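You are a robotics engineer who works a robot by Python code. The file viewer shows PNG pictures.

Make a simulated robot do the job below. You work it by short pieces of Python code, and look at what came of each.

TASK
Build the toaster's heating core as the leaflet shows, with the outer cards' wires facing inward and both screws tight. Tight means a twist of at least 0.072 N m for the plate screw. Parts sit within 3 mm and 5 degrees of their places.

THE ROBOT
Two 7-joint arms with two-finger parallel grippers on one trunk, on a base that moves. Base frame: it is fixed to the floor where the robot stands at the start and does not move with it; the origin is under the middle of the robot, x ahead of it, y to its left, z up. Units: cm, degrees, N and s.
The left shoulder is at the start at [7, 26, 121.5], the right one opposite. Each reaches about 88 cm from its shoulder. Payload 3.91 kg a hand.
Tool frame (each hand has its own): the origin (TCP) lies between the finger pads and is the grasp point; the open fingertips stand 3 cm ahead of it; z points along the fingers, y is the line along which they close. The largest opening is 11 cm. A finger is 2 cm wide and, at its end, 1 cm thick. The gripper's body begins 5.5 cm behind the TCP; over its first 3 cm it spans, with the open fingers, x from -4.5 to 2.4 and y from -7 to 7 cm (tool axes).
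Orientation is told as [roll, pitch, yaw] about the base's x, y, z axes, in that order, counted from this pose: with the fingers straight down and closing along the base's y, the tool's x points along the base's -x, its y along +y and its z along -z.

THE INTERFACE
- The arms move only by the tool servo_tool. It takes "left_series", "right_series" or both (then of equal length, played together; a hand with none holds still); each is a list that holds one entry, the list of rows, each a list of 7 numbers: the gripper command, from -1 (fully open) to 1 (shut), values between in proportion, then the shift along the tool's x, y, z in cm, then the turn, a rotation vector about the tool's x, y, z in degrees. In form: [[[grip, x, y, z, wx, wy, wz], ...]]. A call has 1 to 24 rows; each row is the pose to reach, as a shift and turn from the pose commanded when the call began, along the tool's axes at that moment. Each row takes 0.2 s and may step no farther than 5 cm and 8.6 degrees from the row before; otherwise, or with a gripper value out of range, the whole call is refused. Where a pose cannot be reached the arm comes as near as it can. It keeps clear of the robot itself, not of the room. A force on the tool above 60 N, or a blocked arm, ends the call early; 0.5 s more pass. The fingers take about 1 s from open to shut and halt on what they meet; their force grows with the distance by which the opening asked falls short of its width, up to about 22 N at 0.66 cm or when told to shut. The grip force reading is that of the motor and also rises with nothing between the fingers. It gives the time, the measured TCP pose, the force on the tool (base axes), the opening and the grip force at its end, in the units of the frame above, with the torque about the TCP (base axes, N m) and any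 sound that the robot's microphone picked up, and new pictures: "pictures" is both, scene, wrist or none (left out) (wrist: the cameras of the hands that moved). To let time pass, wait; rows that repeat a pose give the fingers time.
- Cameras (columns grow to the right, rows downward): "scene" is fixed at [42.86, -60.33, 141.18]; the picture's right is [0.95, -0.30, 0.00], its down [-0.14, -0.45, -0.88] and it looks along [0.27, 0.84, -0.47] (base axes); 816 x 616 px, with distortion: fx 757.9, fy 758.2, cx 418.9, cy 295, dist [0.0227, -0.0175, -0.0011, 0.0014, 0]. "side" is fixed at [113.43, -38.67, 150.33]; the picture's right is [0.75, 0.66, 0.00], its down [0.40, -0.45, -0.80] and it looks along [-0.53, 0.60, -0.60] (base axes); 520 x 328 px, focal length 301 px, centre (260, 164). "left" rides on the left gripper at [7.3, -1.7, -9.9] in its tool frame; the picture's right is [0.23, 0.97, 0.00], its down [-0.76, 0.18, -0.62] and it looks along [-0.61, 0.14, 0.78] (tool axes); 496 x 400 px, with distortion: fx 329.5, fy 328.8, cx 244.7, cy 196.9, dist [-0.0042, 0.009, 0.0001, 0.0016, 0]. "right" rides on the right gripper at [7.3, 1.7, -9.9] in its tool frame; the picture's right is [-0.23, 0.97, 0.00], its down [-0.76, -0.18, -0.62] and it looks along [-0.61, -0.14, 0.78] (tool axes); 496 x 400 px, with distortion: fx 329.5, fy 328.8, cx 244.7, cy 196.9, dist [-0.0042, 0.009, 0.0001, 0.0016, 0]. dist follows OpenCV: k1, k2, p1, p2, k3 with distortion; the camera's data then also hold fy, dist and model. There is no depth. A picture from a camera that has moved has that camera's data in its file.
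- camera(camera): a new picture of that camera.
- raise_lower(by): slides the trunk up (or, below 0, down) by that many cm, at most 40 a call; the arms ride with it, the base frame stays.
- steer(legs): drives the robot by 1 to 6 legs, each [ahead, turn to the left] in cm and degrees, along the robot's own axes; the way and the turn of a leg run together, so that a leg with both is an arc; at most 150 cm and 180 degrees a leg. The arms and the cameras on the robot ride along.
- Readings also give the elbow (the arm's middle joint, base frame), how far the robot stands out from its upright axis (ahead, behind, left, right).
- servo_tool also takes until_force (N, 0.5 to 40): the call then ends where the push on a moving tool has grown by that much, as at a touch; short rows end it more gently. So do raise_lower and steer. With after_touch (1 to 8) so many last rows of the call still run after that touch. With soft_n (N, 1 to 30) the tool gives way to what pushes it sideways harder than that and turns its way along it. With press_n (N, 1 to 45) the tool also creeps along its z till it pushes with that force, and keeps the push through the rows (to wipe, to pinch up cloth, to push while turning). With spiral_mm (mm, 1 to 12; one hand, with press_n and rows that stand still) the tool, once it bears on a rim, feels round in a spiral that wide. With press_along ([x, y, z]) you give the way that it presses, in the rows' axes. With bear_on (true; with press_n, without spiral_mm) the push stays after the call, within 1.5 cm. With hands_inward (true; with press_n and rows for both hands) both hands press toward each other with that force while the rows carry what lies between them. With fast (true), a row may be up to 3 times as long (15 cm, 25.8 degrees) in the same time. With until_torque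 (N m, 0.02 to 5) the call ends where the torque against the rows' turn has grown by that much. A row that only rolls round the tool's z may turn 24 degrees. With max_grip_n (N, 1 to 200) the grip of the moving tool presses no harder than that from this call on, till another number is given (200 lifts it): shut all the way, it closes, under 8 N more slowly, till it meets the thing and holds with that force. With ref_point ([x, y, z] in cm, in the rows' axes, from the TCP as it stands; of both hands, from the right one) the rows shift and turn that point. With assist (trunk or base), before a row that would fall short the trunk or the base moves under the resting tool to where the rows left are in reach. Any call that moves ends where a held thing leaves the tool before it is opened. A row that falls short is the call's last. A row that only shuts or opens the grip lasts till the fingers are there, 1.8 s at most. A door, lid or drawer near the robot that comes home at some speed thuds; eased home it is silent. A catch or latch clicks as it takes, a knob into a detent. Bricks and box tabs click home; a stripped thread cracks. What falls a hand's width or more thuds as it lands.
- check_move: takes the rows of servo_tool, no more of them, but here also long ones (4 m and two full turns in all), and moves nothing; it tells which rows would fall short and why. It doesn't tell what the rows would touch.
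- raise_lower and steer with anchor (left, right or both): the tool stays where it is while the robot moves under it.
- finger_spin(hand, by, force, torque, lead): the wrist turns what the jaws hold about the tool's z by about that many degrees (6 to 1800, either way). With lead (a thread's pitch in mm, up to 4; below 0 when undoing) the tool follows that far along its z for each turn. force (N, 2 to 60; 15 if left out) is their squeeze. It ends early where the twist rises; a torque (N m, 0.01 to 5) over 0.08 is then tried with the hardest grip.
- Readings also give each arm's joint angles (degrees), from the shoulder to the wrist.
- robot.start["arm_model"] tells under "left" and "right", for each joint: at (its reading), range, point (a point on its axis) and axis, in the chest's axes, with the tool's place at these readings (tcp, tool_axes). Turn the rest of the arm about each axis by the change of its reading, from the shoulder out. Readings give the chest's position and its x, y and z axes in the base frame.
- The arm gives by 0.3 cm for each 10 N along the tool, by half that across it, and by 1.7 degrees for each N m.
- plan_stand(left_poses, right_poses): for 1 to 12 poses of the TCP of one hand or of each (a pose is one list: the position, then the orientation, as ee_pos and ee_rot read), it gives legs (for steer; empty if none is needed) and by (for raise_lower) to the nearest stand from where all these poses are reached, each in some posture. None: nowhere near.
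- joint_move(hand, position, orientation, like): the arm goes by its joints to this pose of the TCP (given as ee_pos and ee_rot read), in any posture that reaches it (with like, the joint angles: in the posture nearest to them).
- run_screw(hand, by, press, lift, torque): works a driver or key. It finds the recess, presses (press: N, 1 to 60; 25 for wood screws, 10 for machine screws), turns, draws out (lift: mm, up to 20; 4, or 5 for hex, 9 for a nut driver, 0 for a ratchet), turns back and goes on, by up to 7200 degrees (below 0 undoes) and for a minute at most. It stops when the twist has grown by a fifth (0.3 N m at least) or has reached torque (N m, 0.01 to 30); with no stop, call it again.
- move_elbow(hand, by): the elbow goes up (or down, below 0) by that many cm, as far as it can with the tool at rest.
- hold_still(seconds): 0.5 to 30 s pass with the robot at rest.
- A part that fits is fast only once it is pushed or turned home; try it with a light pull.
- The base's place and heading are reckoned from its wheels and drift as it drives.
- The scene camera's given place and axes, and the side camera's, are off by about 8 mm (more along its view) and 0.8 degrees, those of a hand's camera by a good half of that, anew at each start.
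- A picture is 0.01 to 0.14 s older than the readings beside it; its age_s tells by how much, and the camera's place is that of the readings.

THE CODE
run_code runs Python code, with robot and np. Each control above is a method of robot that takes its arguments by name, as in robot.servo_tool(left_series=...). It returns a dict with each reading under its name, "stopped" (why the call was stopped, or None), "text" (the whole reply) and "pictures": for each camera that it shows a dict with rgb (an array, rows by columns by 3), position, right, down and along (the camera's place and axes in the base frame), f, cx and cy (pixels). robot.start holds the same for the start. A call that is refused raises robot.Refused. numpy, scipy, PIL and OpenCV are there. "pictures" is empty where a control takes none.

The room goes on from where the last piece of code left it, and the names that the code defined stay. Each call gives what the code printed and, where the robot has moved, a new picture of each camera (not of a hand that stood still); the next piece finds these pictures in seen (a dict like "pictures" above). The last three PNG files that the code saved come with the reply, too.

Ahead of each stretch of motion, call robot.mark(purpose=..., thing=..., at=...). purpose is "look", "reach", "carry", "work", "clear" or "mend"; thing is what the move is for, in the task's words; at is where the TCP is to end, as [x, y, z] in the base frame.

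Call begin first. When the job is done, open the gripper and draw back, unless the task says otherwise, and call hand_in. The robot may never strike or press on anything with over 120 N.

Request:
begin()

```text
The code runs in /workdir/runs/start0.
time_s: 0.0
left_ee_pos: [35.45, 48.49, 122.37]
left_ee_rot: [0.0, 0.0, -0.1]
left_contact_force: [0.6, 0.3, 0.7]
left_ft_torque: [0.01, -0.02, 0.02]
left_width: 10.99
left_grip_force: 0.0
left_joint angles: [0.5, 139.0, 6.5, 115.0, -69.4, 46.0, 126.5]
left_elbow: [9.67, 50.98, 150.24]
right_ee_pos: [45.64, 1.95, 117.56]
right_ee_rot: [0.1, 0.0, 0.0]
right_contact_force: [-0.4, 0.0, 0.7]
right_ft_torque: [0.01, 0.0, 0.02]
right_width: 10.99
right_grip_force: 0.0
right_joint angles: [133.7, -3.1, -107.9, 92.6, -66.9, 42.7, -172.4]
right_elbow: [34.77, -20.84, 146.68]
trunk travel left (down, up): [-72.5, 21.5]
robot x, y, heading: [-0.23, -0.16, 0.1]
stands out: [50.4, 28.4, 58.6, 32.3]
chest position: [-0.02, 0.0, 121.38]
chest axes: [[1.0, 0.0, -0.0001], [0.0, 1.0, -0.0002], [0.0001, 0.0002, 1.0]]
at 0 s; pictures: scene, right, left, side
```

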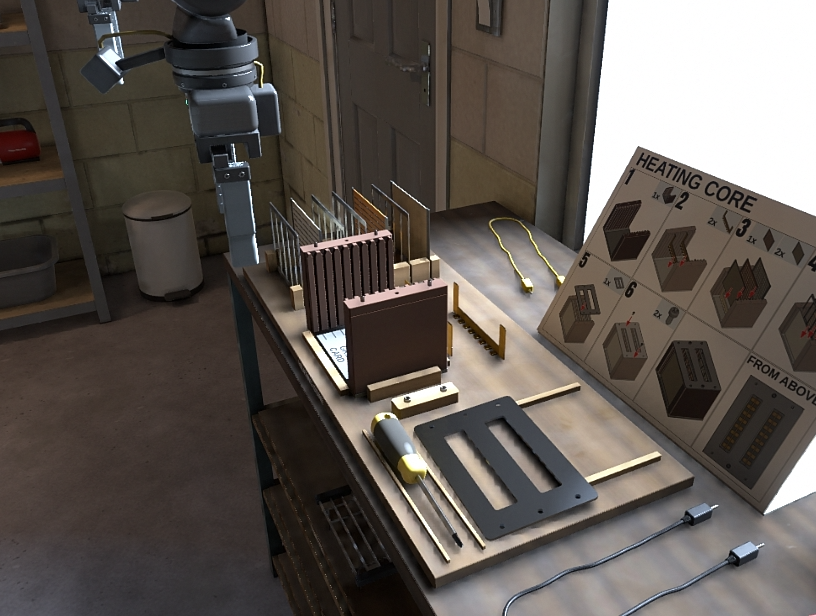

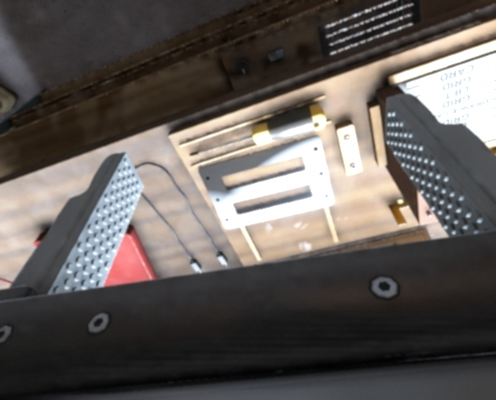

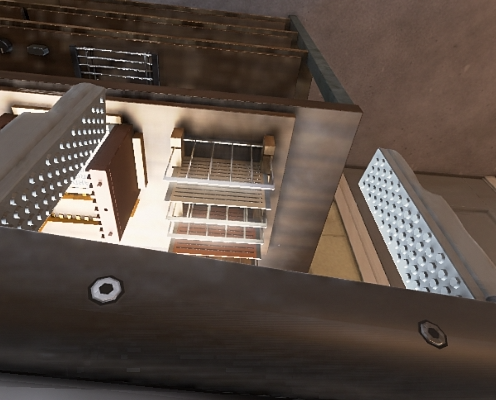

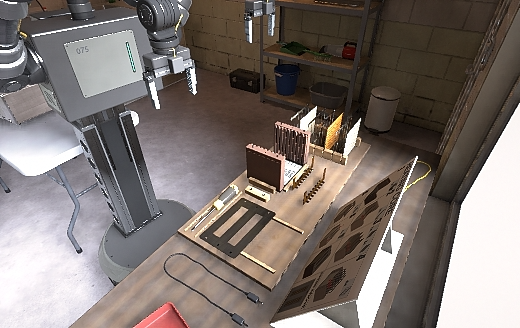

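```python
from PIL import Image
import cv2, json
print(robot.start.keys())
P=robot.start['pictures']
for k,v in P.items():
    print(k,{a:(b if a!='rgb' else b.shape) for a,b in v.items()})
def crop(img,box,s,name):
    x0,y0,x1,y1=box
    im=Image.fromarray(np.asarray(img)[y0:y1,x0:x1]).resize(((x1-x0)*s,(y1-y0)*s),Image.LANCZOS)
    im.save(name)
crop(P['scene']['rgb'],(530,130,816,520),3,'a.png')
crop(P['scene']['rgb'],(240,160,540,440),4,'b.png')
crop(P['scene']['rgb'],(340,360,700,590),3,'c.png')
print(robot.start['arm_model'])
print(robot.start['text'])
```

```text
dict_keys(['stopped', 'text', 'time_s', 'left_ee_pos', 'left_ee_rot', 'left_contact_force', 'left_ft_torque', 'left_width', 'left_grip_force', 'left_joint angles', 'left_elbow', 'right_ee_pos', 'right_ee_rot', 'right_contact_force', 'right_ft_torque', 'right_width', 'right_grip_force', 'right_joint angles', 'right_elbow', 'trunk travel left (down, up)', 'robot x, y, heading', 'stands out', 'chest position', 'chest axes', 'pictures', 'arm_model'])
scene {'position': array([ 42.86, -60.33, 141.18]), 'right': array([ 0.9534, -0.3016,  0.    ]), 'down': array([-0.1432, -0.4527, -0.8801]), 'along': array([ 0.2654,  0.8391, -0.4748]), 'f': 757.9, 'cx': 418.9, 'cy': 295.0, 'fy': 758.2, 'dist': array([ 0.0227, -0.0175, -0.0011,  0.0014,  0.    ]), 'model': 'radial', 'age_s': 0.063, 'rgb': (616, 816, 3)}
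right {'position': array([ 38.32,   3.7 , 127.32]), 'right': array([0.2257, 0.9742, 0.0011]), 'down': array([ 0.7616, -0.1771,  0.6233]), 'along': array([ 0.6074, -0.1398, -0.782 ]), 'f': 329.5, 'cx': 244.7, 'cy': 196.9, 'fy': 328.8, 'dist': array([-0.0042,  0.009 ,  0.0001,  0.0016,  0.    ]), 'model': 'radial', 'age_s': 0.079, 'rgb': (400, 496, 3)}
left {'position': array([ 28.02,  46.73, 132.34]), 'right': array([-0.2261,  0.9741, -0.0013]), 'down': array([0.7611, 0.1775, 0.6238]), 'along': array([ 0.6079,  0.14  , -0.7815]), 'f': 329.5, 'cx': 244.7, 'cy': 196.9, 'fy': 328.8, 'dist': array([-0.0042,  0.009 ,  0.0001,  0.0016,  0.    ]), 'model': 'radial', 'age_s': 0.072, 'rgb': (400, 496, 3)}
side {'position': array([113.43, -38.67, 150.33]), 'right': array([0.7478, 0.6639, 0.    ]), 'down': array([ 0.4008, -0.4514, -0.7973]), 'along': array([-0.5293,  0.5962, -0.6036]), 'f': 301.0, 'cx': 260.0, 'cy': 164.0, 'age_s': 0.091, 'rgb': (328, 520, 3)}
{'left': {'at': [0.49, 139.05, 6.46, 114.98, -69.39, 46.0, 126.55], 'range': [[-66.0, 170.0], [-23.0, 147.0], [-147.0, 147.0], [2.0, 144.0], [-84.0, 84.0], [-115.0, 115.0], [-172.0, 172.0]], 'point': [[6.98, 18.75, 0.01], [6.98, 25.99, 0.01], [6.91, 33.43, 8.59], [9.82, 50.52, 28.85], [32.05, 44.04, 25.41], [35.37, 48.52, 20.03], [35.37, 48.52, 14.53]], 'axis': [[0.0, -1.0, -0.0002], [1.0, 0.0, 0.0086], [0.0065, -0.6552, -0.7554], [0.1182, 0.7506, -0.6501], [-0.4134, -0.5581, -0.7195], [-0.8035, 0.5953, -0.0001], [-0.0002, -0.0001, 1.0]], 'slides': [False, False, False, False, False, False, False], 'tcp': [35.38, 48.52, 1.03], 'tool_axes': [[-1.0, -0.0002, -0.0002], [-0.0002, 1.0, 0.0001], [0.0002, 0.0001, -1.0]]}, 'right': {'at': [133.74, -3.11, -107.89, 92.56, -66.9, 42.69, -172.44], 'range': [[-66.0, 170.0], [-23.0, 147.0],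 [-147.0, 147.0], [2.0, 144.0], [-84.0, 84.0], [-115.0, 115.0], [-172.0, 172.0]], 'point': [[6.98, -18.81, 0.0], [6.98, -26.04, 0.0], [15.17, -25.43, 7.84], [34.82, -21.05, 25.33], [40.4, 1.23, 20.75], [45.61, 1.92, 15.05], [45.61, 1.92, 9.55]], 'axis': [[0.0, -1.0, -0.0002], [0.6914, 0.0002, -0.7224], [0.7214, 0.0541, 0.6904], [-0.67, 0.3067, 0.676], [0.7285, 0.0965, 0.6782], [-0.1316, 0.9913, 0.0003], [0.0002, 0.0003, -1.0]], 'slides': [False, False, False, False, False, False, False], 'tcp': [45.61, 1.93, -3.95], 'tool_axes': [[-1.0, -0.0001, -0.0002], [-0.0001, 1.0, 0.0003], [0.0002, 0.0003, -1.0]]}}
time_s: 0.0
left_ee_pos: [35.45, 48.49, 122.37]
left_ee_rot: [0.0, 0.0, -0.1]
left_contact_force: [0.6, 0.3, 0.7]
left_ft_torque: [0.01, -0.02, 0.02]
left_width: 10.99
left_grip_force: 0.0
left_joint angles: [0.5, 139.0, 6.5, 115.0, -69.4, 46.0, 126.5]
left_elbow: [9.67, 50.98, 150.24]
right_ee_pos: [45.64, 1.95, 117.56]
right_ee_rot: [0.1, 0.0, 0.0]
right_contact_force: [-0.4, 0.0, 0.7]
right_ft_torque: [0.01, 0.0, 0.02]
right_width: 10.99
right_grip_force: 0.0
right_joint angles: [133.7, -3.1, -107.9, 92.6, -66.9, 42.7, -172.4]
right_elbow: [34.77, -20.84, 146.68]
trunk travel left (down, up): [-72.5, 21.5]
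robot x, y, heading: [-0.23, -0.16, 0.1]
stands out: [50.4, 28.4, 58.6, 32.3]
chest position: [-0.02, 0.0, 121.38]
chest axes: [[1.0, 0.0, -0.0001], [0.0, 1.0, -0.0002], [0.0001, 0.0002, 1.0]]
at 0 s; pictures: a.png, b.png, c.png
```

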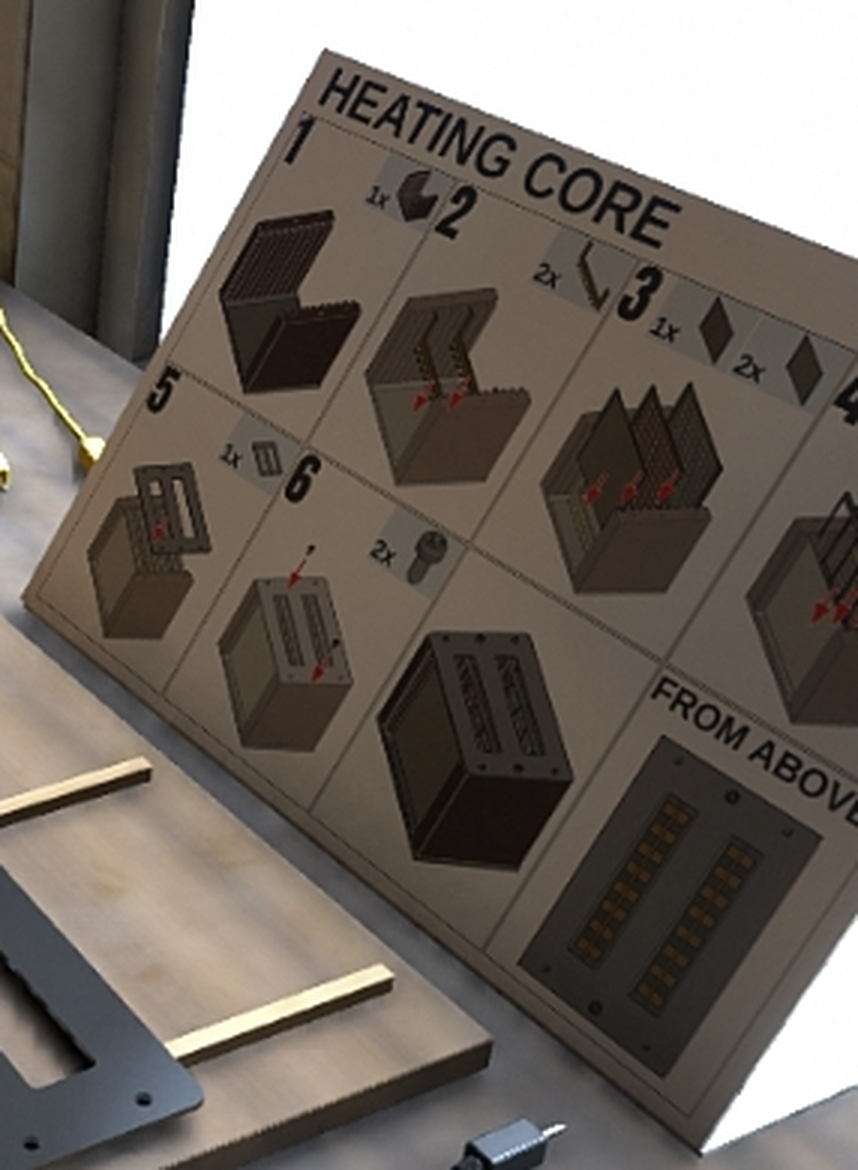

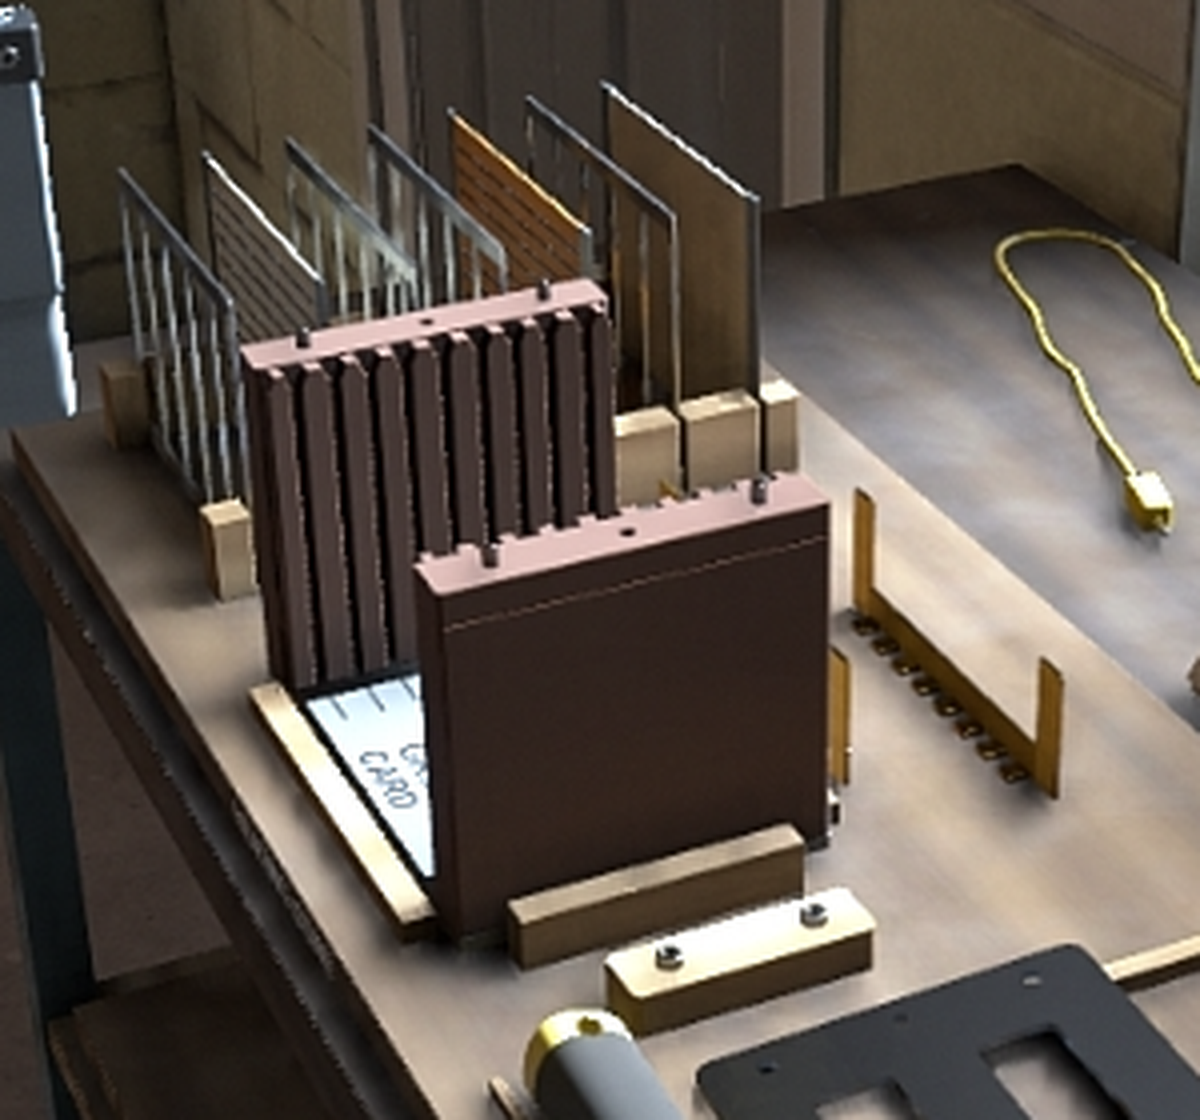

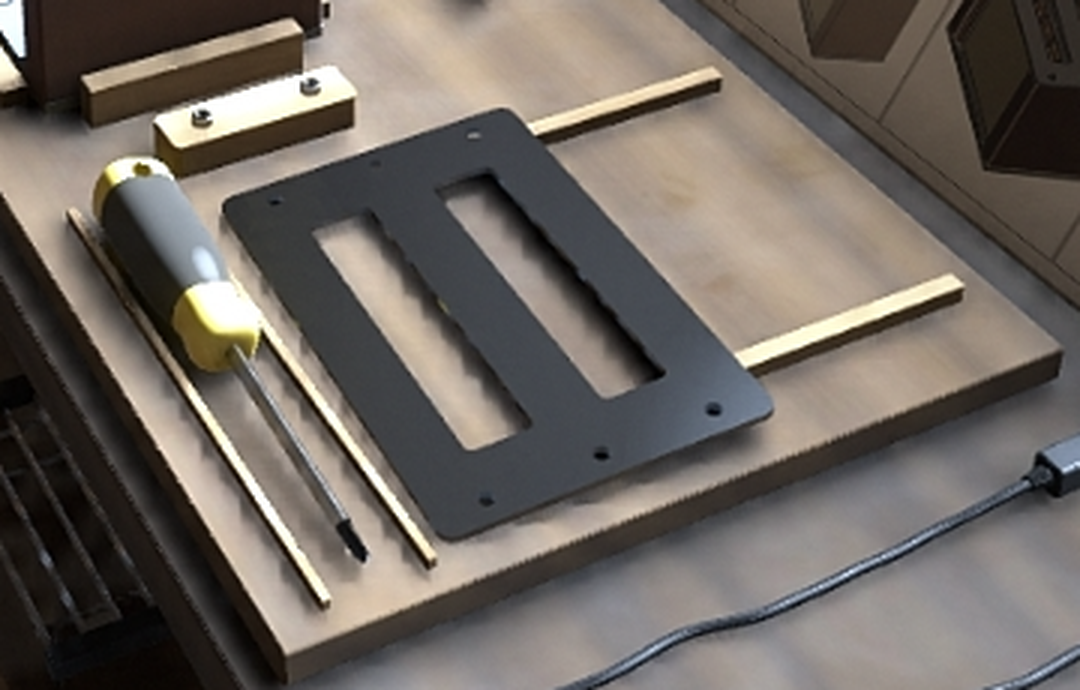

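```python
crop(P['side']['rgb'],(170,90,440,328),4,'a.png')
crop(P['left']['rgb'],(0,90,300,290),4,'b.png')
crop(P['right']['rgb'],(160,30,496,290),4,'c.png')
```

```text
at 0 s; pictures: a.png, b.png, c.png
```

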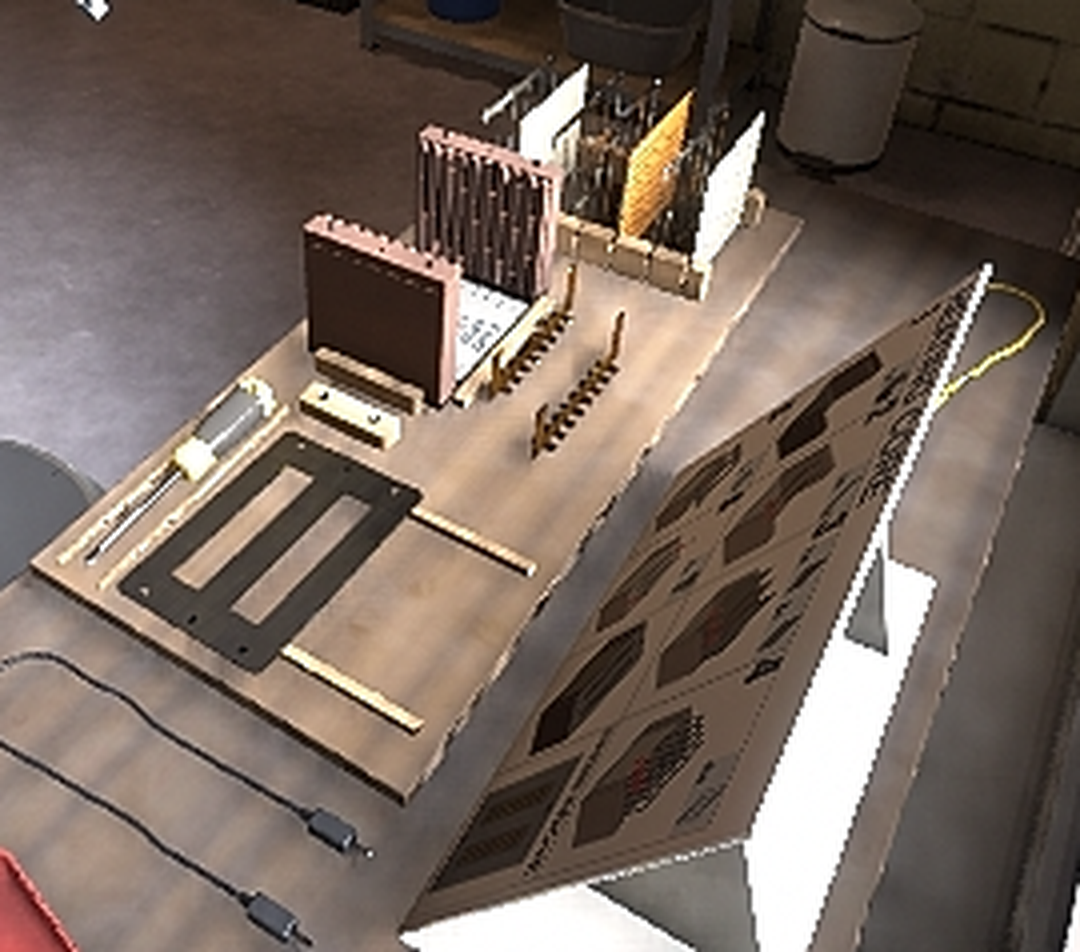

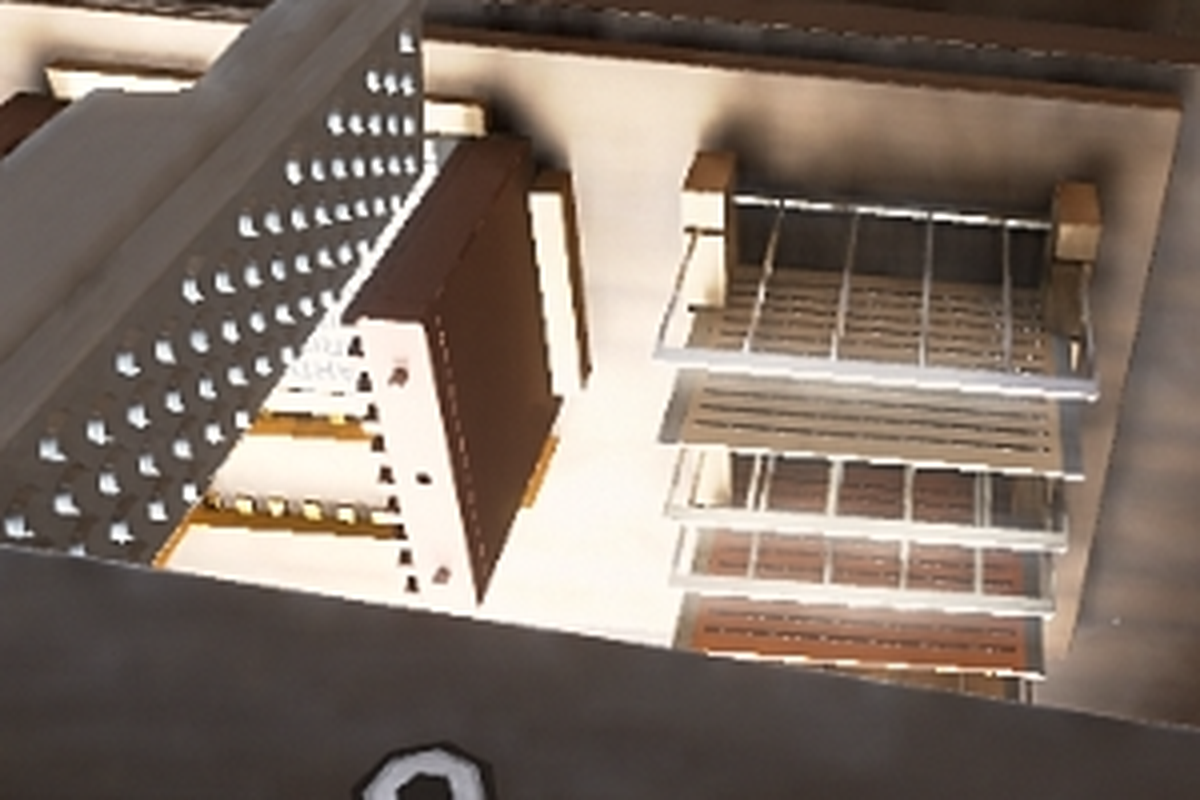

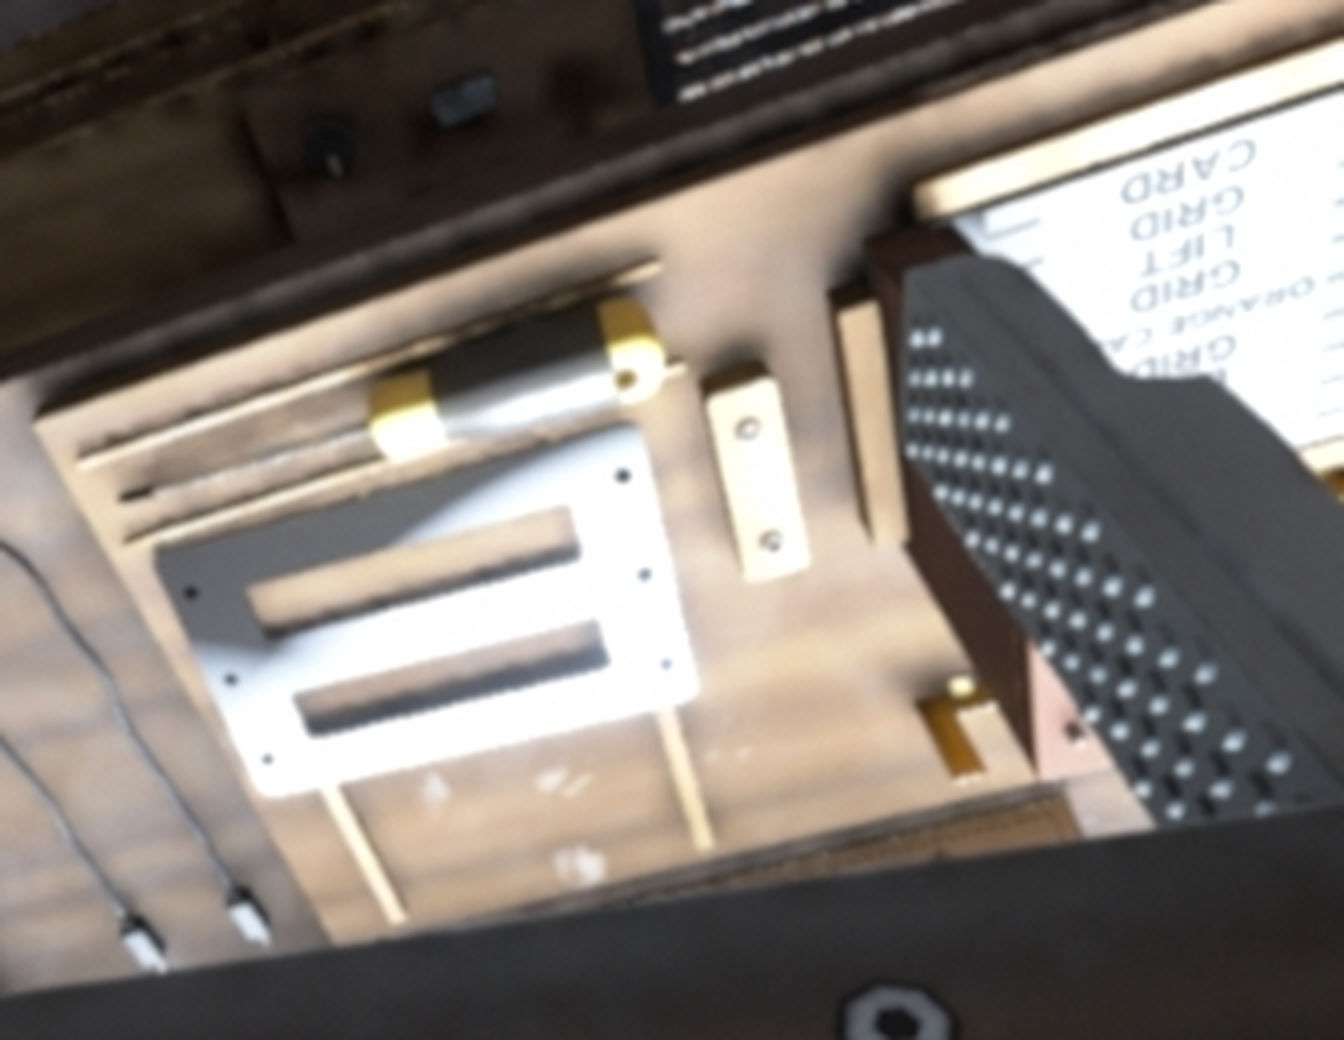

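```python
from scipy.spatial.transform import Rotation as Rot
from scipy.optimize import least_squares
from PIL import ImageDraw
np.set_printoptions(precision=2,suppress=True,linewidth=160)
def camK(c): return np.array([[c['f'],0,c['cx']],[0,c.get('fy',c['f']),c['cy']],[0,0,1.]])
def camD(c): return np.array(c.get('dist',np.zeros(5)),float)
def camR(c):
    R=np.array([c['right'],c['down'],c['along']],float).T
    u,_,vt=np.linalg.svd(R); return u@vt
def proj(c,X):
    X=np.atleast_2d(np.array(X,float)); Y=(X-c['position'])@camR(c)
    k1,k2,p1,p2,k3=camD(c)
    x=Y[:,0]/Y[:,2]; y=Y[:,1]/Y[:,2]; r2=x*x+y*y; f=1+k1*r2+k2*r2*r2+k3*r2**3
    xd=x*f+2*p1*x*y+p2*(r2+2*x*x); yd=y*f+p1*(r2+2*y*y)+2*p2*x*y
    return np.stack([c['f']*xd+c['cx'],c.get('fy',c['f'])*yd+c['cy']],1)
def ray(c,uv):
    p=cv2.undistortPoints(np.array([[uv]],float),camK(c),camD(c))[0,0]
    d=camR(c)@np.array([p[0],p[1],1]); return np.array(c['position'],float),d/np.linalg.norm(d)
def onz(c,uv,z):
    o,d=ray(c,uv); return o+d*(z-o[2])/d[2]
def tri(obs):
    A=np.zeros((3,3));b=np.zeros(3)
    for c,uv in obs:
        o,d=ray(c,uv);M=np.eye(3)-np.outer(d,d);A+=M;b+=M@o
    X=np.linalg.solve(A,b)
    return X,[np.round(proj(c,X)[0]-uv,1) for c,uv in obs]
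def un(box,s,xy): return np.array([box[0]+(xy[0]+.5)/s-.5,box[1]+(xy[1]+.5)/s-.5])
Sb=lambda x,y:un((240,160),4,(x,y)); Sc=lambda x,y:un((340,360),3,(x,y))
Da=lambda x,y:un((170,90),4,(x,y)); Lb=lambda x,y:un((0,90),4,(x,y)); Rc=lambda x,y:un((160,30),4,(x,y))
S,D,L,R_=P['scene'],P['side'],P['left'],P['right']
pts={
'plate hole near -y':[(S,Sc(487,499)),(R_,Rc(191,593)),(D,Da(143,589))],
'plate hole mid -y':[(S,Sc(601,454)),(R_,Rc(231,680)),(D,Da(193,619))],
'plate hole far -y':[(S,Sc(713,409)),(R_,Rc(267,759)),(D,Da(243,651))],
'plate hole near +y':[(S,Sc(276,202)),(R_,Rc(623,475))],
'plate hole mid +y':[(S,Sc(375,163)),(R_,Rc(644,574))],
'plate hole far +y':[(S,Sc(474,135)),(R_,Rc(666,664)),(D,Da(394,491))],
'screw1':[(S,Sb(669,955)),(R_,Rc(749,428)),(D,Da(325,396))],
'screw2':[(S,Sb(813,912)),(R_,Rc(770,541)),(D,Da(374,418))],
'board near -y':[(S,Sc(287,657)),(R_,Rc(38,420)),(D,Da(32,565))],
'board far -y':[(S,Sc(1061,351)),(D,Da(403,793))],
'board near +y':[(S,Sb(12,432)),(L,Lb(1180,108))],
'wall+y hole':[(S,Sb(427,322)),(L,Lb(424,479))],
'wall+y pin near':[(S,Sb(304,332)),(L,Lb(398,378))],
'wall+y pin far':[(S,Sb(544,284)),(L,Lb(440,578))],
'wall-y pin far':[(S,Sb(759,483)),(R_,Rc(1082,740))],
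'wall-y corner far':[(S,Sb(830,500)),(R_,Rc(1037,778)),(D,Da(445,278))],
'g1 top+y':[(S,Sb(122,170)),(L,Lb(1097,390))],
'g1 top-y':[(S,Sb(232,300)),(L,Lb(657,353))],
'c2 top+y':[(S,Sb(205,152)),(L,Lb(1083,478)),(D,Da(586,64))],
'orange top+y':[(S,Sb(450,110)),(L,Lb(1045,677)),(D,Da(692,90))],
'c7 top+y':[(S,Sb(604,84)),(D,Da(763,112))],
'tip':[(S,Sc(365,560)),(R_,Rc(118,497)),(D,Da(86,562))],
}
for k,o in pts.items(): print(k,*tri(o))
```

```text
plate hole near -y [67.05 -8.95 84.58] [array([-7.8, -1.6]), array([0.5, 3.3]), array([-0.3,  2.1])]
plate hole mid -y [71.53 -8.49 84.81] [array([-6.9, -1.1]), array([0.9, 3. ]), array([-0.5,  2. ])]
plate hole far -y [75.98 -8.12 85.11] [array([-6.5,  0. ]), array([0.8, 3. ]), array([-0.4,  1.8])]
plate hole near +y [65.94  8.54 83.65] [array([-2.4,  2.2]), array([0.9, 2.5])]
plate hole mid +y [70.28  8.86 84.31] [array([-2.4,  2.5]), array([0.9, 2.5])]
plate hole far +y [74.29  9.08 85.21] [array([-5.2, -1.1]), array([-0.2,  2.5]), array([0.2, 1.6])]
screw1 [63.79 12.79 85.84] [array([-5. , -0.8]), array([0.8, 3.4]), array([-0.2,  1.4])]
screw2 [68.61 13.27 86.08] [array([-5.1, -0.7]), array([0.4, 3.1]), array([-0. ,  1.5])]
board near -y [ 58.84 -12.36  83.66] [array([-8.2, -2.1]), array([1. , 3.5]), array([-0.5,  2. ])]
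board far -y [89.95 -8.82 85.12] [array([-2.9, -3.6]), array([-0.6,  2. ])]
board near +y [48.78 59.61 83.54] [array([-2.3,  1.5]), array([-0.3,  3. ])]
wall+y hole [62.06 34.54 97.63] [array([-1.6,  1.8]), array([-0.1,  2.4])]
wall+y pin near [57.55 33.98 98.02] [array([-2.5,  2.5]), array([-0.1,  3.6])]
wall+y pin far [66.42 35.15 98.19] [array([-1.6,  2.1]), array([-0.2,  2.6])]
wall-y pin far [69.41 19.62 97.61] [array([-0.9,  1.4]), array([0.8, 1.6])]
wall-y corner far [70.9  18.42 97.75] [array([-4.2, -1.3]), array([0.9, 3.2]), array([-0.1,  1.8])]
g1 top+y [54.34 56.96 95.76] [array([-1.8,  1.7]), array([-0.1,  2.9])]
g1 top-y [56.2  41.9  96.02] [array([-2.6,  2.5]), array([-0.1,  3.9])]
c2 top+y [57.77 57.41 96.43] [array([-2.2, -0.9]), array([0.1, 2.5]), array([-0.2,  1.1])]
orange top+y [68.49 58.91 96.56] [array([-1.5, -1.1]), array([0.6, 2.5]), array([-0.6,  1.4])]
c7 top+y [75.6  59.61 96.78] [array([-0.5, -1.5]), array([-0.1,  0.7])]
tip [ 62.21 -10.19  84.61] [array([-8.2, -2.1]), array([1.5, 3.7]), array([-0.8,  2.2])]
at 0 s; pictures: none, as the robot has not moved
```

```python
def gcrop(img,box,s,name,step=10,marks=None,lines=None,gamma=1.0,interp=Image.BICUBIC):
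    x0,y0,x1,y1=box
    a=np.asarray(img)[y0:y1,x0:x1]
    if gamma!=1: a=(255*(a/255.)**gamma).astype(np.uint8)
    im=Image.fromarray(a).resize(((x1-x0)*s,(y1-y0)*s),interp)
    d=ImageDraw.Draw(im)
    f=lambda p:((p[0]-x0+.5)*s-.5,(p[1]-y0+.5)*s-.5)
    if step:
        for x in range((x0//step+1)*step,x1,step):
            X=f((x,0))[0]; d.line([(X,0),(X,6)],fill=(0,255,0)); d.text((X+2,6),str(x),fill=(0,255,0))
        for y in range((y0//step+1)*step,y1,step):
            Y=f((0,y))[1]; d.line([(0,Y),(6,Y)],fill=(0,255,0)); d.text((8,Y-5),str(y),fill=(0,255,0))
    if marks is not None:
        for p in marks:
            X,Y=f(p); d.line([(X-4,Y),(X+4,Y)],fill=(255,0,0)); d.line([(X,Y-4),(X,Y+4)],fill=(255,0,0))
    if lines is not None:
        for l in lines:
            d.line([f(p) for p in l],fill=(0,255,255))
    im.save(name); return im
gcrop(S['rgb'],(60,0,310,280),4,'a.png',20,gamma=0.7,marks=proj(S,[[45.64,1.95,117.56],[45.64,-3.55,114.56],[45.64,7.45,114.56],R_['position'],L['position']]))
gcrop(D['rgb'],(120,0,300,130),6,'b.png',20,gamma=0.7,marks=proj(D,[[45.64,1.95,117.56],[45.64,-3.55,114.56],[45.64,7.45,114.56],R_['position'],[35.45,43,119.37],[35.45,54,119.37]]))
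gcrop(S['rgb'],(430,265,530,375),10,'c.png',10,gamma=0.7)
```

```text
at 0 s; pictures: a.png, b.png, c.png
```

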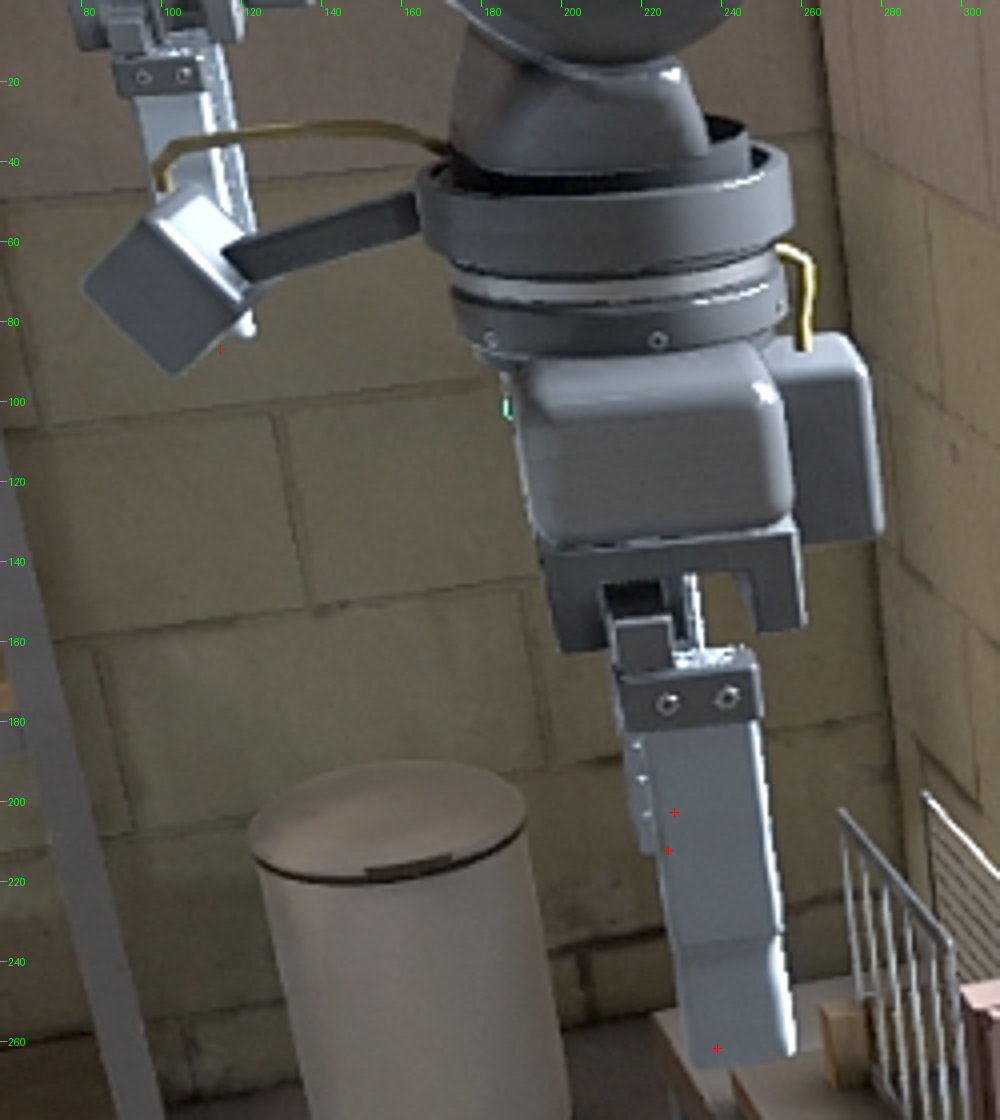

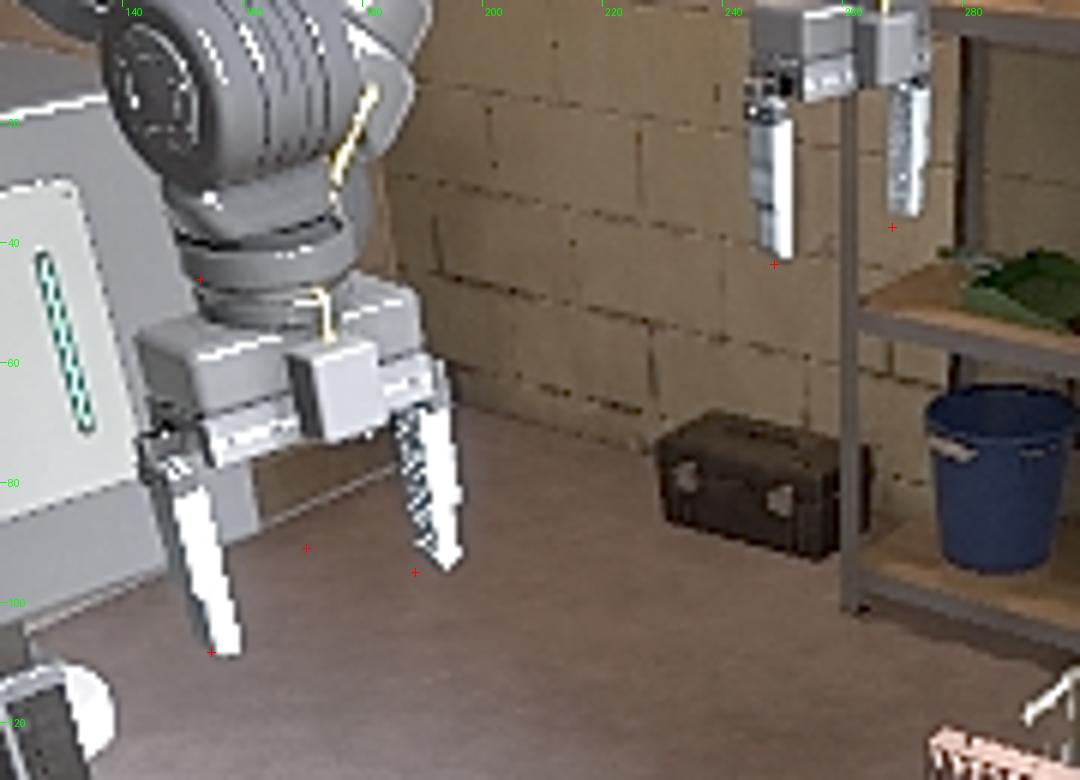

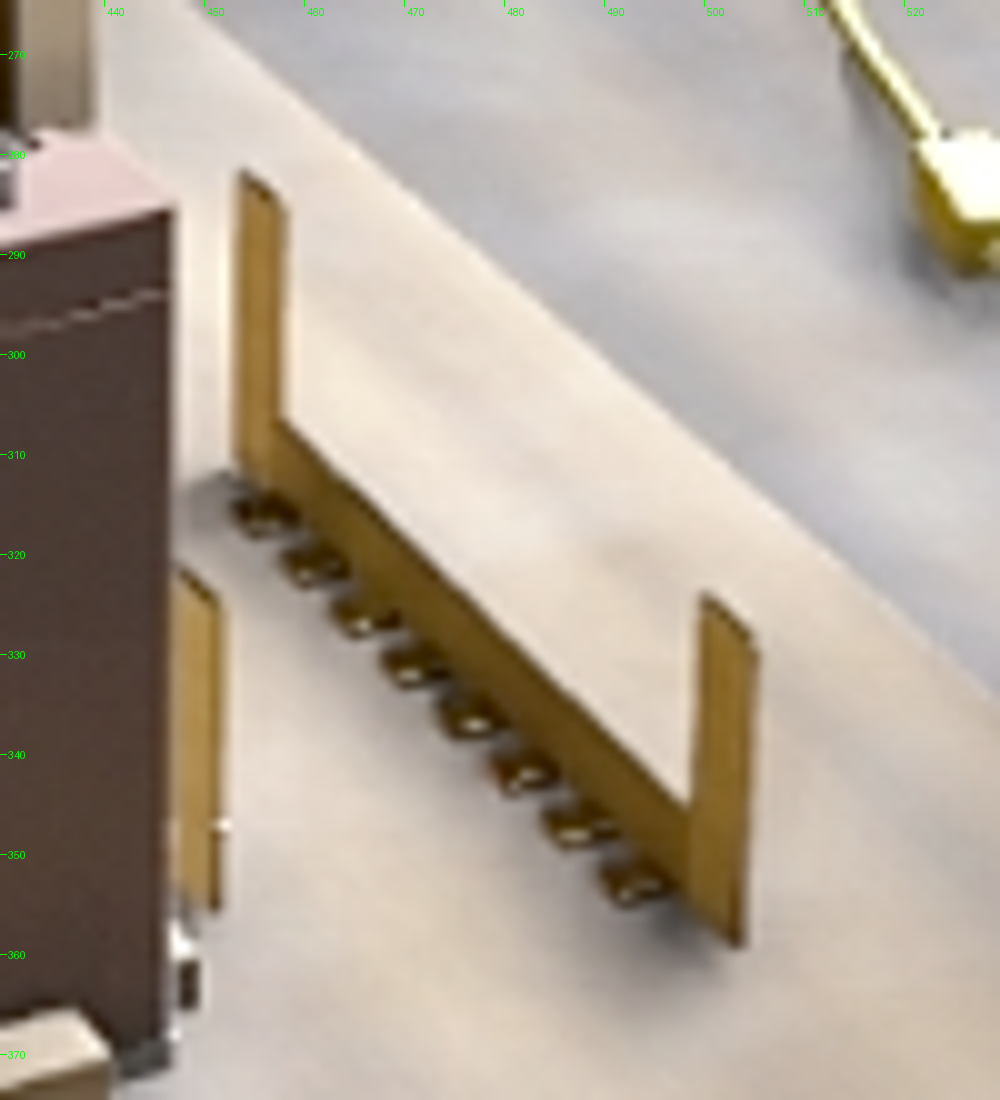

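```python
AM=robot.start['arm_model']
R0=np.diag([-1.,1,-1])
def rpy2R(r): return Rot.from_euler('xyz',r,degrees=True).as_matrix()@R0
def R2rpy(R): return Rot.from_matrix(R@R0.T).as_euler('xyz',degrees=True)
def Rz(a): return Rot.from_euler('z',a,degrees=True).as_matrix()
def Rx(a): return Rot.from_euler('x',a,degrees=True).as_matrix()
def Ry(a): return Rot.from_euler('y',a,degrees=True).as_matrix()
def fk(h,q,full=False):
    m=AM[h]; R=np.eye(3); t=np.zeros(3); pts=[]
    for i in range(7):
        a=np.array(m['axis'][i]);a=a/np.linalg.norm(a);p=np.array(m['point'][i])
        pts.append(R@p+t)
        Ri=Rot.from_rotvec(a*np.radians(q[i]-m['at'][i])).as_matrix()
        t=R@(p-Ri@p)+t; R=R@Ri
    out=(R@np.array(m['tcp'])+t, R@np.array(m['tool_axes']).T)
    return out+(pts,) if full else out
def ik(h,p,R,q0,w=0.002,margin=3):
    rg=np.array(AM[h]['range']); lo=rg[:,0]+margin;hi=rg[:,1]-margin
    q0=np.clip(q0,lo+.01,hi-.01)
    def f(q):
        pp,RR=fk(h,q)
        return np.r_[pp-p,Rot.from_matrix(RR@R.T).as_rotvec()*30,w*(q-q0)]
    r=least_squares(f,q0,bounds=(lo,hi),max_nfev=60)
    return r.x,np.linalg.norm(r.fun[:6])
TH=7.7
F0=np.array([63.3,27.0,0])
def Bp(u,v,z): return F0+Rz(TH)@np.array([u,v,0])+[0,0,z]
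def toB(X): 
    d=Rz(-TH)@(np.array(X)-F0); return d
for k,o in pts.items(): print(k,toB(tri(o)[0]))
for n,uv in [('lift2 -v bottom',(503.5,359.5)),('lift2 +v bottom',(453,312)),('lift1 -v bottom',(451,356))]:
    print(n,toB(onz(S,uv,84.5)))
print('table edge',[toB(onz(S,uv,82.7)) for uv in [(224,253),(437,615)]])
```

```text
plate hole near -y [ -1.1  -36.13  84.58]
plate hole mid -y [  3.4  -36.28  84.81]
plate hole far -y [  7.86 -36.5   85.11]
plate hole near +y [  0.15 -18.65  83.65]
plate hole mid +y [  4.48 -18.91  84.31]
plate hole far +y [  8.49 -19.23  85.21]
screw1 [ -1.42 -14.15  85.84]
screw2 [  3.42 -14.32  86.08]
board near -y [ -9.7  -38.41  83.66]
board far -y [ 21.61 -39.07  85.12]
board near +y [-10.02  34.26  83.54]
wall+y hole [-0.22  7.64 97.63]
wall+y pin near [-4.77  7.69 98.02]
wall+y pin far [ 4.19  7.66 98.19]
wall-y pin far [ 5.06 -8.13 97.61]
wall-y corner far [ 6.38 -9.52 97.75]
g1 top+y [-4.86 30.89 95.76]
g1 top-y [-5.04 15.72 96.02]
c2 top+y [-1.41 30.88 96.43]
orange top+y [ 9.42 30.93 96.56]
c7 top+y [16.56 30.66 96.78]
tip [ -6.06 -36.71  84.61]
lift2 -v bottom [ 15.39 -10.4   84.5 ]
lift2 +v bottom [15.22  4.12 84.5 ]
lift1 -v bottom [ 9.33 -6.58 84.5 ]
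table edge [array([-10.8 ,  43.73,  82.7 ]), array([-10.41, -41.95,  82.7 ])]
at 0 s; pictures: none, as the robot has not moved
```

```python
import time
def bestik(h,p,R,q0,n=6,seed=0):
    rg=np.array(AM[h]['range']); mid=rg.mean(1); half=(rg[:,1]-rg[:,0])/2
    def f(q):
        pp,RR=fk(h,q)
        return np.r_[pp-p,Rot.from_matrix(RR@R.T).as_rotvec()*30,0.05*((q-mid)/half)**3]
    r=least_squares(f,np.clip(q0,rg[:,0]+1,rg[:,1]-1),bounds=(rg[:,0],rg[:,1]),max_nfev=40)
    return r.x,np.linalg.norm(r.fun[:6]),np.min(np.minimum(r.x-rg[:,0],rg[:,1]-r.x))
def Rd(yaw,tilt=0): return Rz(yaw)@R0@Ry(tilt)
keysL={'lift2':((15.3,-3,88),Rd(-90)),'slot1low':((-2.7,0,88),Rd(-90)),'slot1hi':((-5.4,0,113),Rd(-90)),'rack7':((16.6,23.3,97),Rd(-90)),'rack7hi':((16.6,23.3,113),Rd(-90)),'rack1hi':((-5,23.3,113),Rd(-90)),'plate':((4,-27.6,88),Rd(-90)),'screw':((-1.4,-14.2,89),Rd(-90)),'drv':((0,-7.8,117),Rd(-90)),'hand':((-6,-24,117),Rd(-90))}
keysR={'driver':((-6,-24,87),Rd(90)),'over':((-6,-24,110),Rx(90)@Rd(90)),'plate':((4,-27.6,88),Rd(90)),'plate2':((0,0,102),Rd(90)),'driver-':((-6,-24,87),Rd(-90))}
t0=time.time()
for ub,vb,hc in [(-45,-5,121.4),(-45,-5,135),(-45,-15,121.4)]:
    print('stand',ub,vb,hc)
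    for h,K in (('left',keysL),('right',keysR)):
        q=np.array([40,60,-60,90,-60,40,60.]) if h=='left' else np.array([80,30,-100,90,-60,40,-120.])
        for k,(p,R) in K.items():
            qq,e,m=bestik(h,np.array(p)-[ub,vb,hc],R,q if h=='right' else np.array(AM[h]['at']))
            print('  ',h,k,qq.round(0),round(e,2),round(m))
print(time.time()-t0)
```

```text
stand -45 -5 121.4
   left lift2 [-66. 147.  52. 113. -39.   5.  78.] 22.74 0
   left slot1low [-66. 147.  52. 131. -43.  -1.  91.] 16.65 0
   left slot1hi [-59. 147.  90. 132. -70.  27. 108.] 11.1 0
   left rack7 [-66. 147.  51.  91. -58.  18.  58.] 4.74 0
   left rack7hi [-61. 147.  71.  83. -84.  23.  48.] 4.28 0
   left rack1hi [-33. 142.  49. 131. -62.  31.  85.] 0.0 5
   left plate [-66. 147.  61. 127. -34.   2.  93.] 38.71 0
   left screw [-66. 147.  59. 131. -39.   1.  94.] 27.07 0
   left drv [-58. 147.  89. 124. -64.  27. 103.] 17.72 0
   left hand [-57. 147.  90. 131. -49.  24. 116.] 29.81 0
   right driver [  89.  -23. -147.  144.  -84.  -47. -172.] 17.13 0
   right over [ 20.  51.  -8. 128. -48.  34.  68.] 0.0 16
   right plate [  96.  -18. -147.  144.  -84.  -48. -172.] 23.07 0
   right plate2 [ 114.  -23. -101.  144.  -84.  -17. -172.] 23.34 0
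   right driver- [  98.   25. -121.  127.  -63.  -11.  -82.] 0.0 17
stand -45 -5 135
   left lift2 [-66. 147.  39. 115. -27.   0.  75.] 29.79 0
   left slot1low [-66. 147.  35. 130. -27.  -8.  81.] 24.25 0
   left slot1hi [-66. 147.  73. 135. -59.   9. 103.] 12.57 0
   left rack7 [-66. 147.  31.  99. -33.  10.  63.] 10.94 0
   left rack7hi [-66. 147.  55.  90. -64.  19.  56.] 4.17 0
   left rack1hi [-53. 143.  45. 134. -56.   7.  87.] 0.0 4
   left plate [-66. 147.  49. 128. -26.  -3.  87.] 44.69 0
   left screw [-66. 147.  44. 131. -28.  -5.  86.] 33.56 0
   left drv [-66. 147.  78. 127. -57.  13.  99.] 18.25 0
   left hand [-66. 147.  80. 133. -46.  10. 108.] 30.89 0
   right driver [  83.  -21. -147.  144.  -84.  -49. -172.] 18.39 0
   right over [ 12.  51. -21. 114. -48.  38.  41.] 0.0 30
   right plate [  89.  -16. -147.  144.  -84.  -50. -172.] 25.0 0
   right plate2 [ 101.  -23. -120.  144.  -84.  -37. -172.] 23.07 0
   right driver- [  74.   26. -117.  110.  -62.  -24.  -99.] 0.0 22
stand -45 -15 121.4
   left lift2 [-66. 147.  48. 109. -41.   7.  74.] 16.26 0
   left slot1low [-66. 147.  46. 129. -45.  -3.  87.] 9.6 0
   left slot1hi [-59. 147.  90. 131. -80.  30. 102.] 3.64 0
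   left rack7 [-66. 147.  42.  79. -57.  25.  45.] 1.28 0
   left rack7hi [-57. 147.  57.  70. -84.  30.  31.] 1.73 0
   left rack1hi [-22. 135.  30. 126. -63.  31.  65.] 0.0 12
   left plate [-66. 147.  58. 126. -37.   2.  91.] 30.73 0
   left screw [-66. 147.  55. 130. -43.   0.  92.] 19.42 0
   left drv [-57. 147.  89. 122. -75.  30.  97.] 10.37 0
   left hand [-55. 147.  90. 131. -56.  28. 115.] 21.76 0
   right driver [  91.  -23. -139.  144.  -84.  -47. -172.] 16.79 0
   right over [ 29.  39. -21. 132. -49.  16.  70.] 0.0 12
   right plate [  96.  -23. -147.  144.  -84.  -53. -172.] 21.95 0
   right plate2 [ 114.  -23.  -95.  141.  -84.  -17. -172.] 26.34 0
   right driver- [  98.    8. -119.  120.  -62.   -7.  -72.] 0.0 22
2.1077847480773926
at 0 s; pictures: none, as the robot has not moved
```

```python
# fast fk
def mkfk(h):
    m=AM[h]; A=np.array(m['axis']);A=A/np.linalg.norm(A,axis=1)[:,None];Pt=np.array(m['point']);at=np.array(m['at'])
    Ks=[np.array([[0,-a[2],a[1]],[a[2],0,-a[0]],[-a[1],a[0],0]]) for a in A];K2=[k@k for k in Ks]
    tcp=np.array(m['tcp']);TA=np.array(m['tool_axes']).T
    def f(q):
        R=np.eye(3);t=np.zeros(3);ps=[];ax=[]
        d=np.radians(q-at)
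        for i in range(7):
            ps.append(R@Pt[i]+t);ax.append(R@A[i])
            Ri=np.eye(3)+np.sin(d[i])*Ks[i]+(1-np.cos(d[i]))*K2[i]
            t=R@(Pt[i]-Ri@Pt[i])+t;R=R@Ri
        p=R@tcp+t; ps=np.array(ps);ax=np.array(ax)
        J=np.r_[np.cross(ax,p-ps).T,ax.T*30]*np.pi/180
        return p,R@TA,J,ps
    return f
FK={h:mkfk(h) for h in AM}
def ik2(h,p,R,q0,cen=0.0,it=60):
    rg=np.array(AM[h]['range']);mid=rg.mean(1);half=(rg[:,1]-rg[:,0])/2;q=np.array(q0,float)
    for k in range(it):
        pp,RR,J,ps=FK[h](q)
        e=np.r_[p-pp,cv2.Rodrigues(R@RR.T)[0].ravel()*30]
        n=np.linalg.norm(e)
        if n<1e-3 and (cen==0 or k>it-10):break
        if n>10:e*=10/n
        Jp=J.T@np.linalg.inv(J@J.T+1e-3*np.eye(6))
        dq=Jp@e
        if cen and k<it-10:
            g=-((q-mid)/half)**5*cen*100/half
            dq+=(np.eye(7)-np.linalg.pinv(J)@J)@g
        q=np.clip(q+np.clip(dq,-20,20),rg[:,0],rg[:,1])
    pp,RR,J,ps=FK[h](q)
    e=np.linalg.norm(np.r_[p-pp,cv2.Rodrigues(R@RR.T)[0].ravel()*30])
    return q,e,np.min(np.minimum(q-rg[:,0],rg[:,1]-q)),ps[3]
def allik(h,p,R,n=14):
    rg=np.array(AM[h]['range']);rs=np.random.RandomState(1);out=[]
    for i in range(n):
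        q,e,m,el=ik2(h,p,R,rs.uniform(rg[:,0],rg[:,1]),cen=10)
        if e<0.05 and not any(np.abs(q-o[0]).max()<25 for o in out): out.append((q,m,el))
    return sorted(out,key=lambda o:-o[1])
t0=time.time()
for ub,vb,hc in [(-45,-10,121.4)]:
    print('stand',ub,vb,hc)
    for h,K in (('left',keysL),('right',keysR)):
        for k,(p,R) in K.items():
            print(h,k)
            for q,m,el in allik(h,np.array(p)-[ub,vb,hc],R,25)[:3]: print('     ',q.round(0),round(m),el.round(0))
print(time.time()-t0)
```

```text
stand -45 -10 121.4
left lift2
      [  95.    0. -119.   65.  -65.   16.   67.] 19 [45. 23.  2.]
left slot1low
      [  99.   11. -118.  116.  -62.   -3.  102.] 22 [44. 31.  4.]
left slot1hi
      [ 134.   16. -109.  124.  -61.   32.  110.] 20 [34. 33. 25.]
left rack7
      [111. -12. 132.  78.  57.  27. 114.] 11 [43. 20. 11.]
      [ 103.   31. -115.   73.  -76.   16.   41.] 8 [40. 43.  6.]
left rack7hi
      [128.  -8. 137.  75.  61.  47. 117.] 10 [38. 23. 22.]
      [ 127.   22. -139.   72.  -71.   42.   42.] 8 [37. 38. 20.]
left rack1hi
      [ 144.   47. -126.  129.  -74.   31.   75.] 10 [25. 52. 21.]
      [-28. 138.  40. 129. -62.  31.  75.] 9 [23. 50. 25.]
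      [148. -21. 132. 129.  45.  32.  79.] 2 [28. 14. 29.]
left plate
left screw
      [  99.   -9. -114.   95.  -64.    6.  104.] 14 [44. 17.  4.]
left drv
      [ 136.    3. -112.  101.  -61.   42.  100.] 23 [34. 25. 27.]
left hand
      [ 139.  -19. -105.   84.  -59.   48.  111.] 4 [31. 11. 25.]
right driver
      [ 109.    7. -139.  125.  -41.   -8.  106.] 8 [ 43. -28.  10.]
right over
      [ 27.  50. -20. 131. -42.  25.  70.] 13 [ 21. -54. -21.]
      [ 49.  64. -60. 131. -14.  26.  70.] 13 [ 22. -59. -11.]
      [ 70.  67. -90. 131.  -0.  26.  70.] 13 [ 24. -60.  -6.]
right plate
      [  99.   22. -119.  106.  -63.    1.   82.] 21 [ 43. -38.   4.]
right plate2
      [ 116.  -16. -111.   86.  -62.   27.  104.] 7 [ 39. -13.  15.]
right driver-
      [  98.   16. -120.  125.  -62.   -9.  -76.] 19 [ 44. -34.   3.]
7.492968797683716
at 0 s; pictures: none, as the robot has not moved
```

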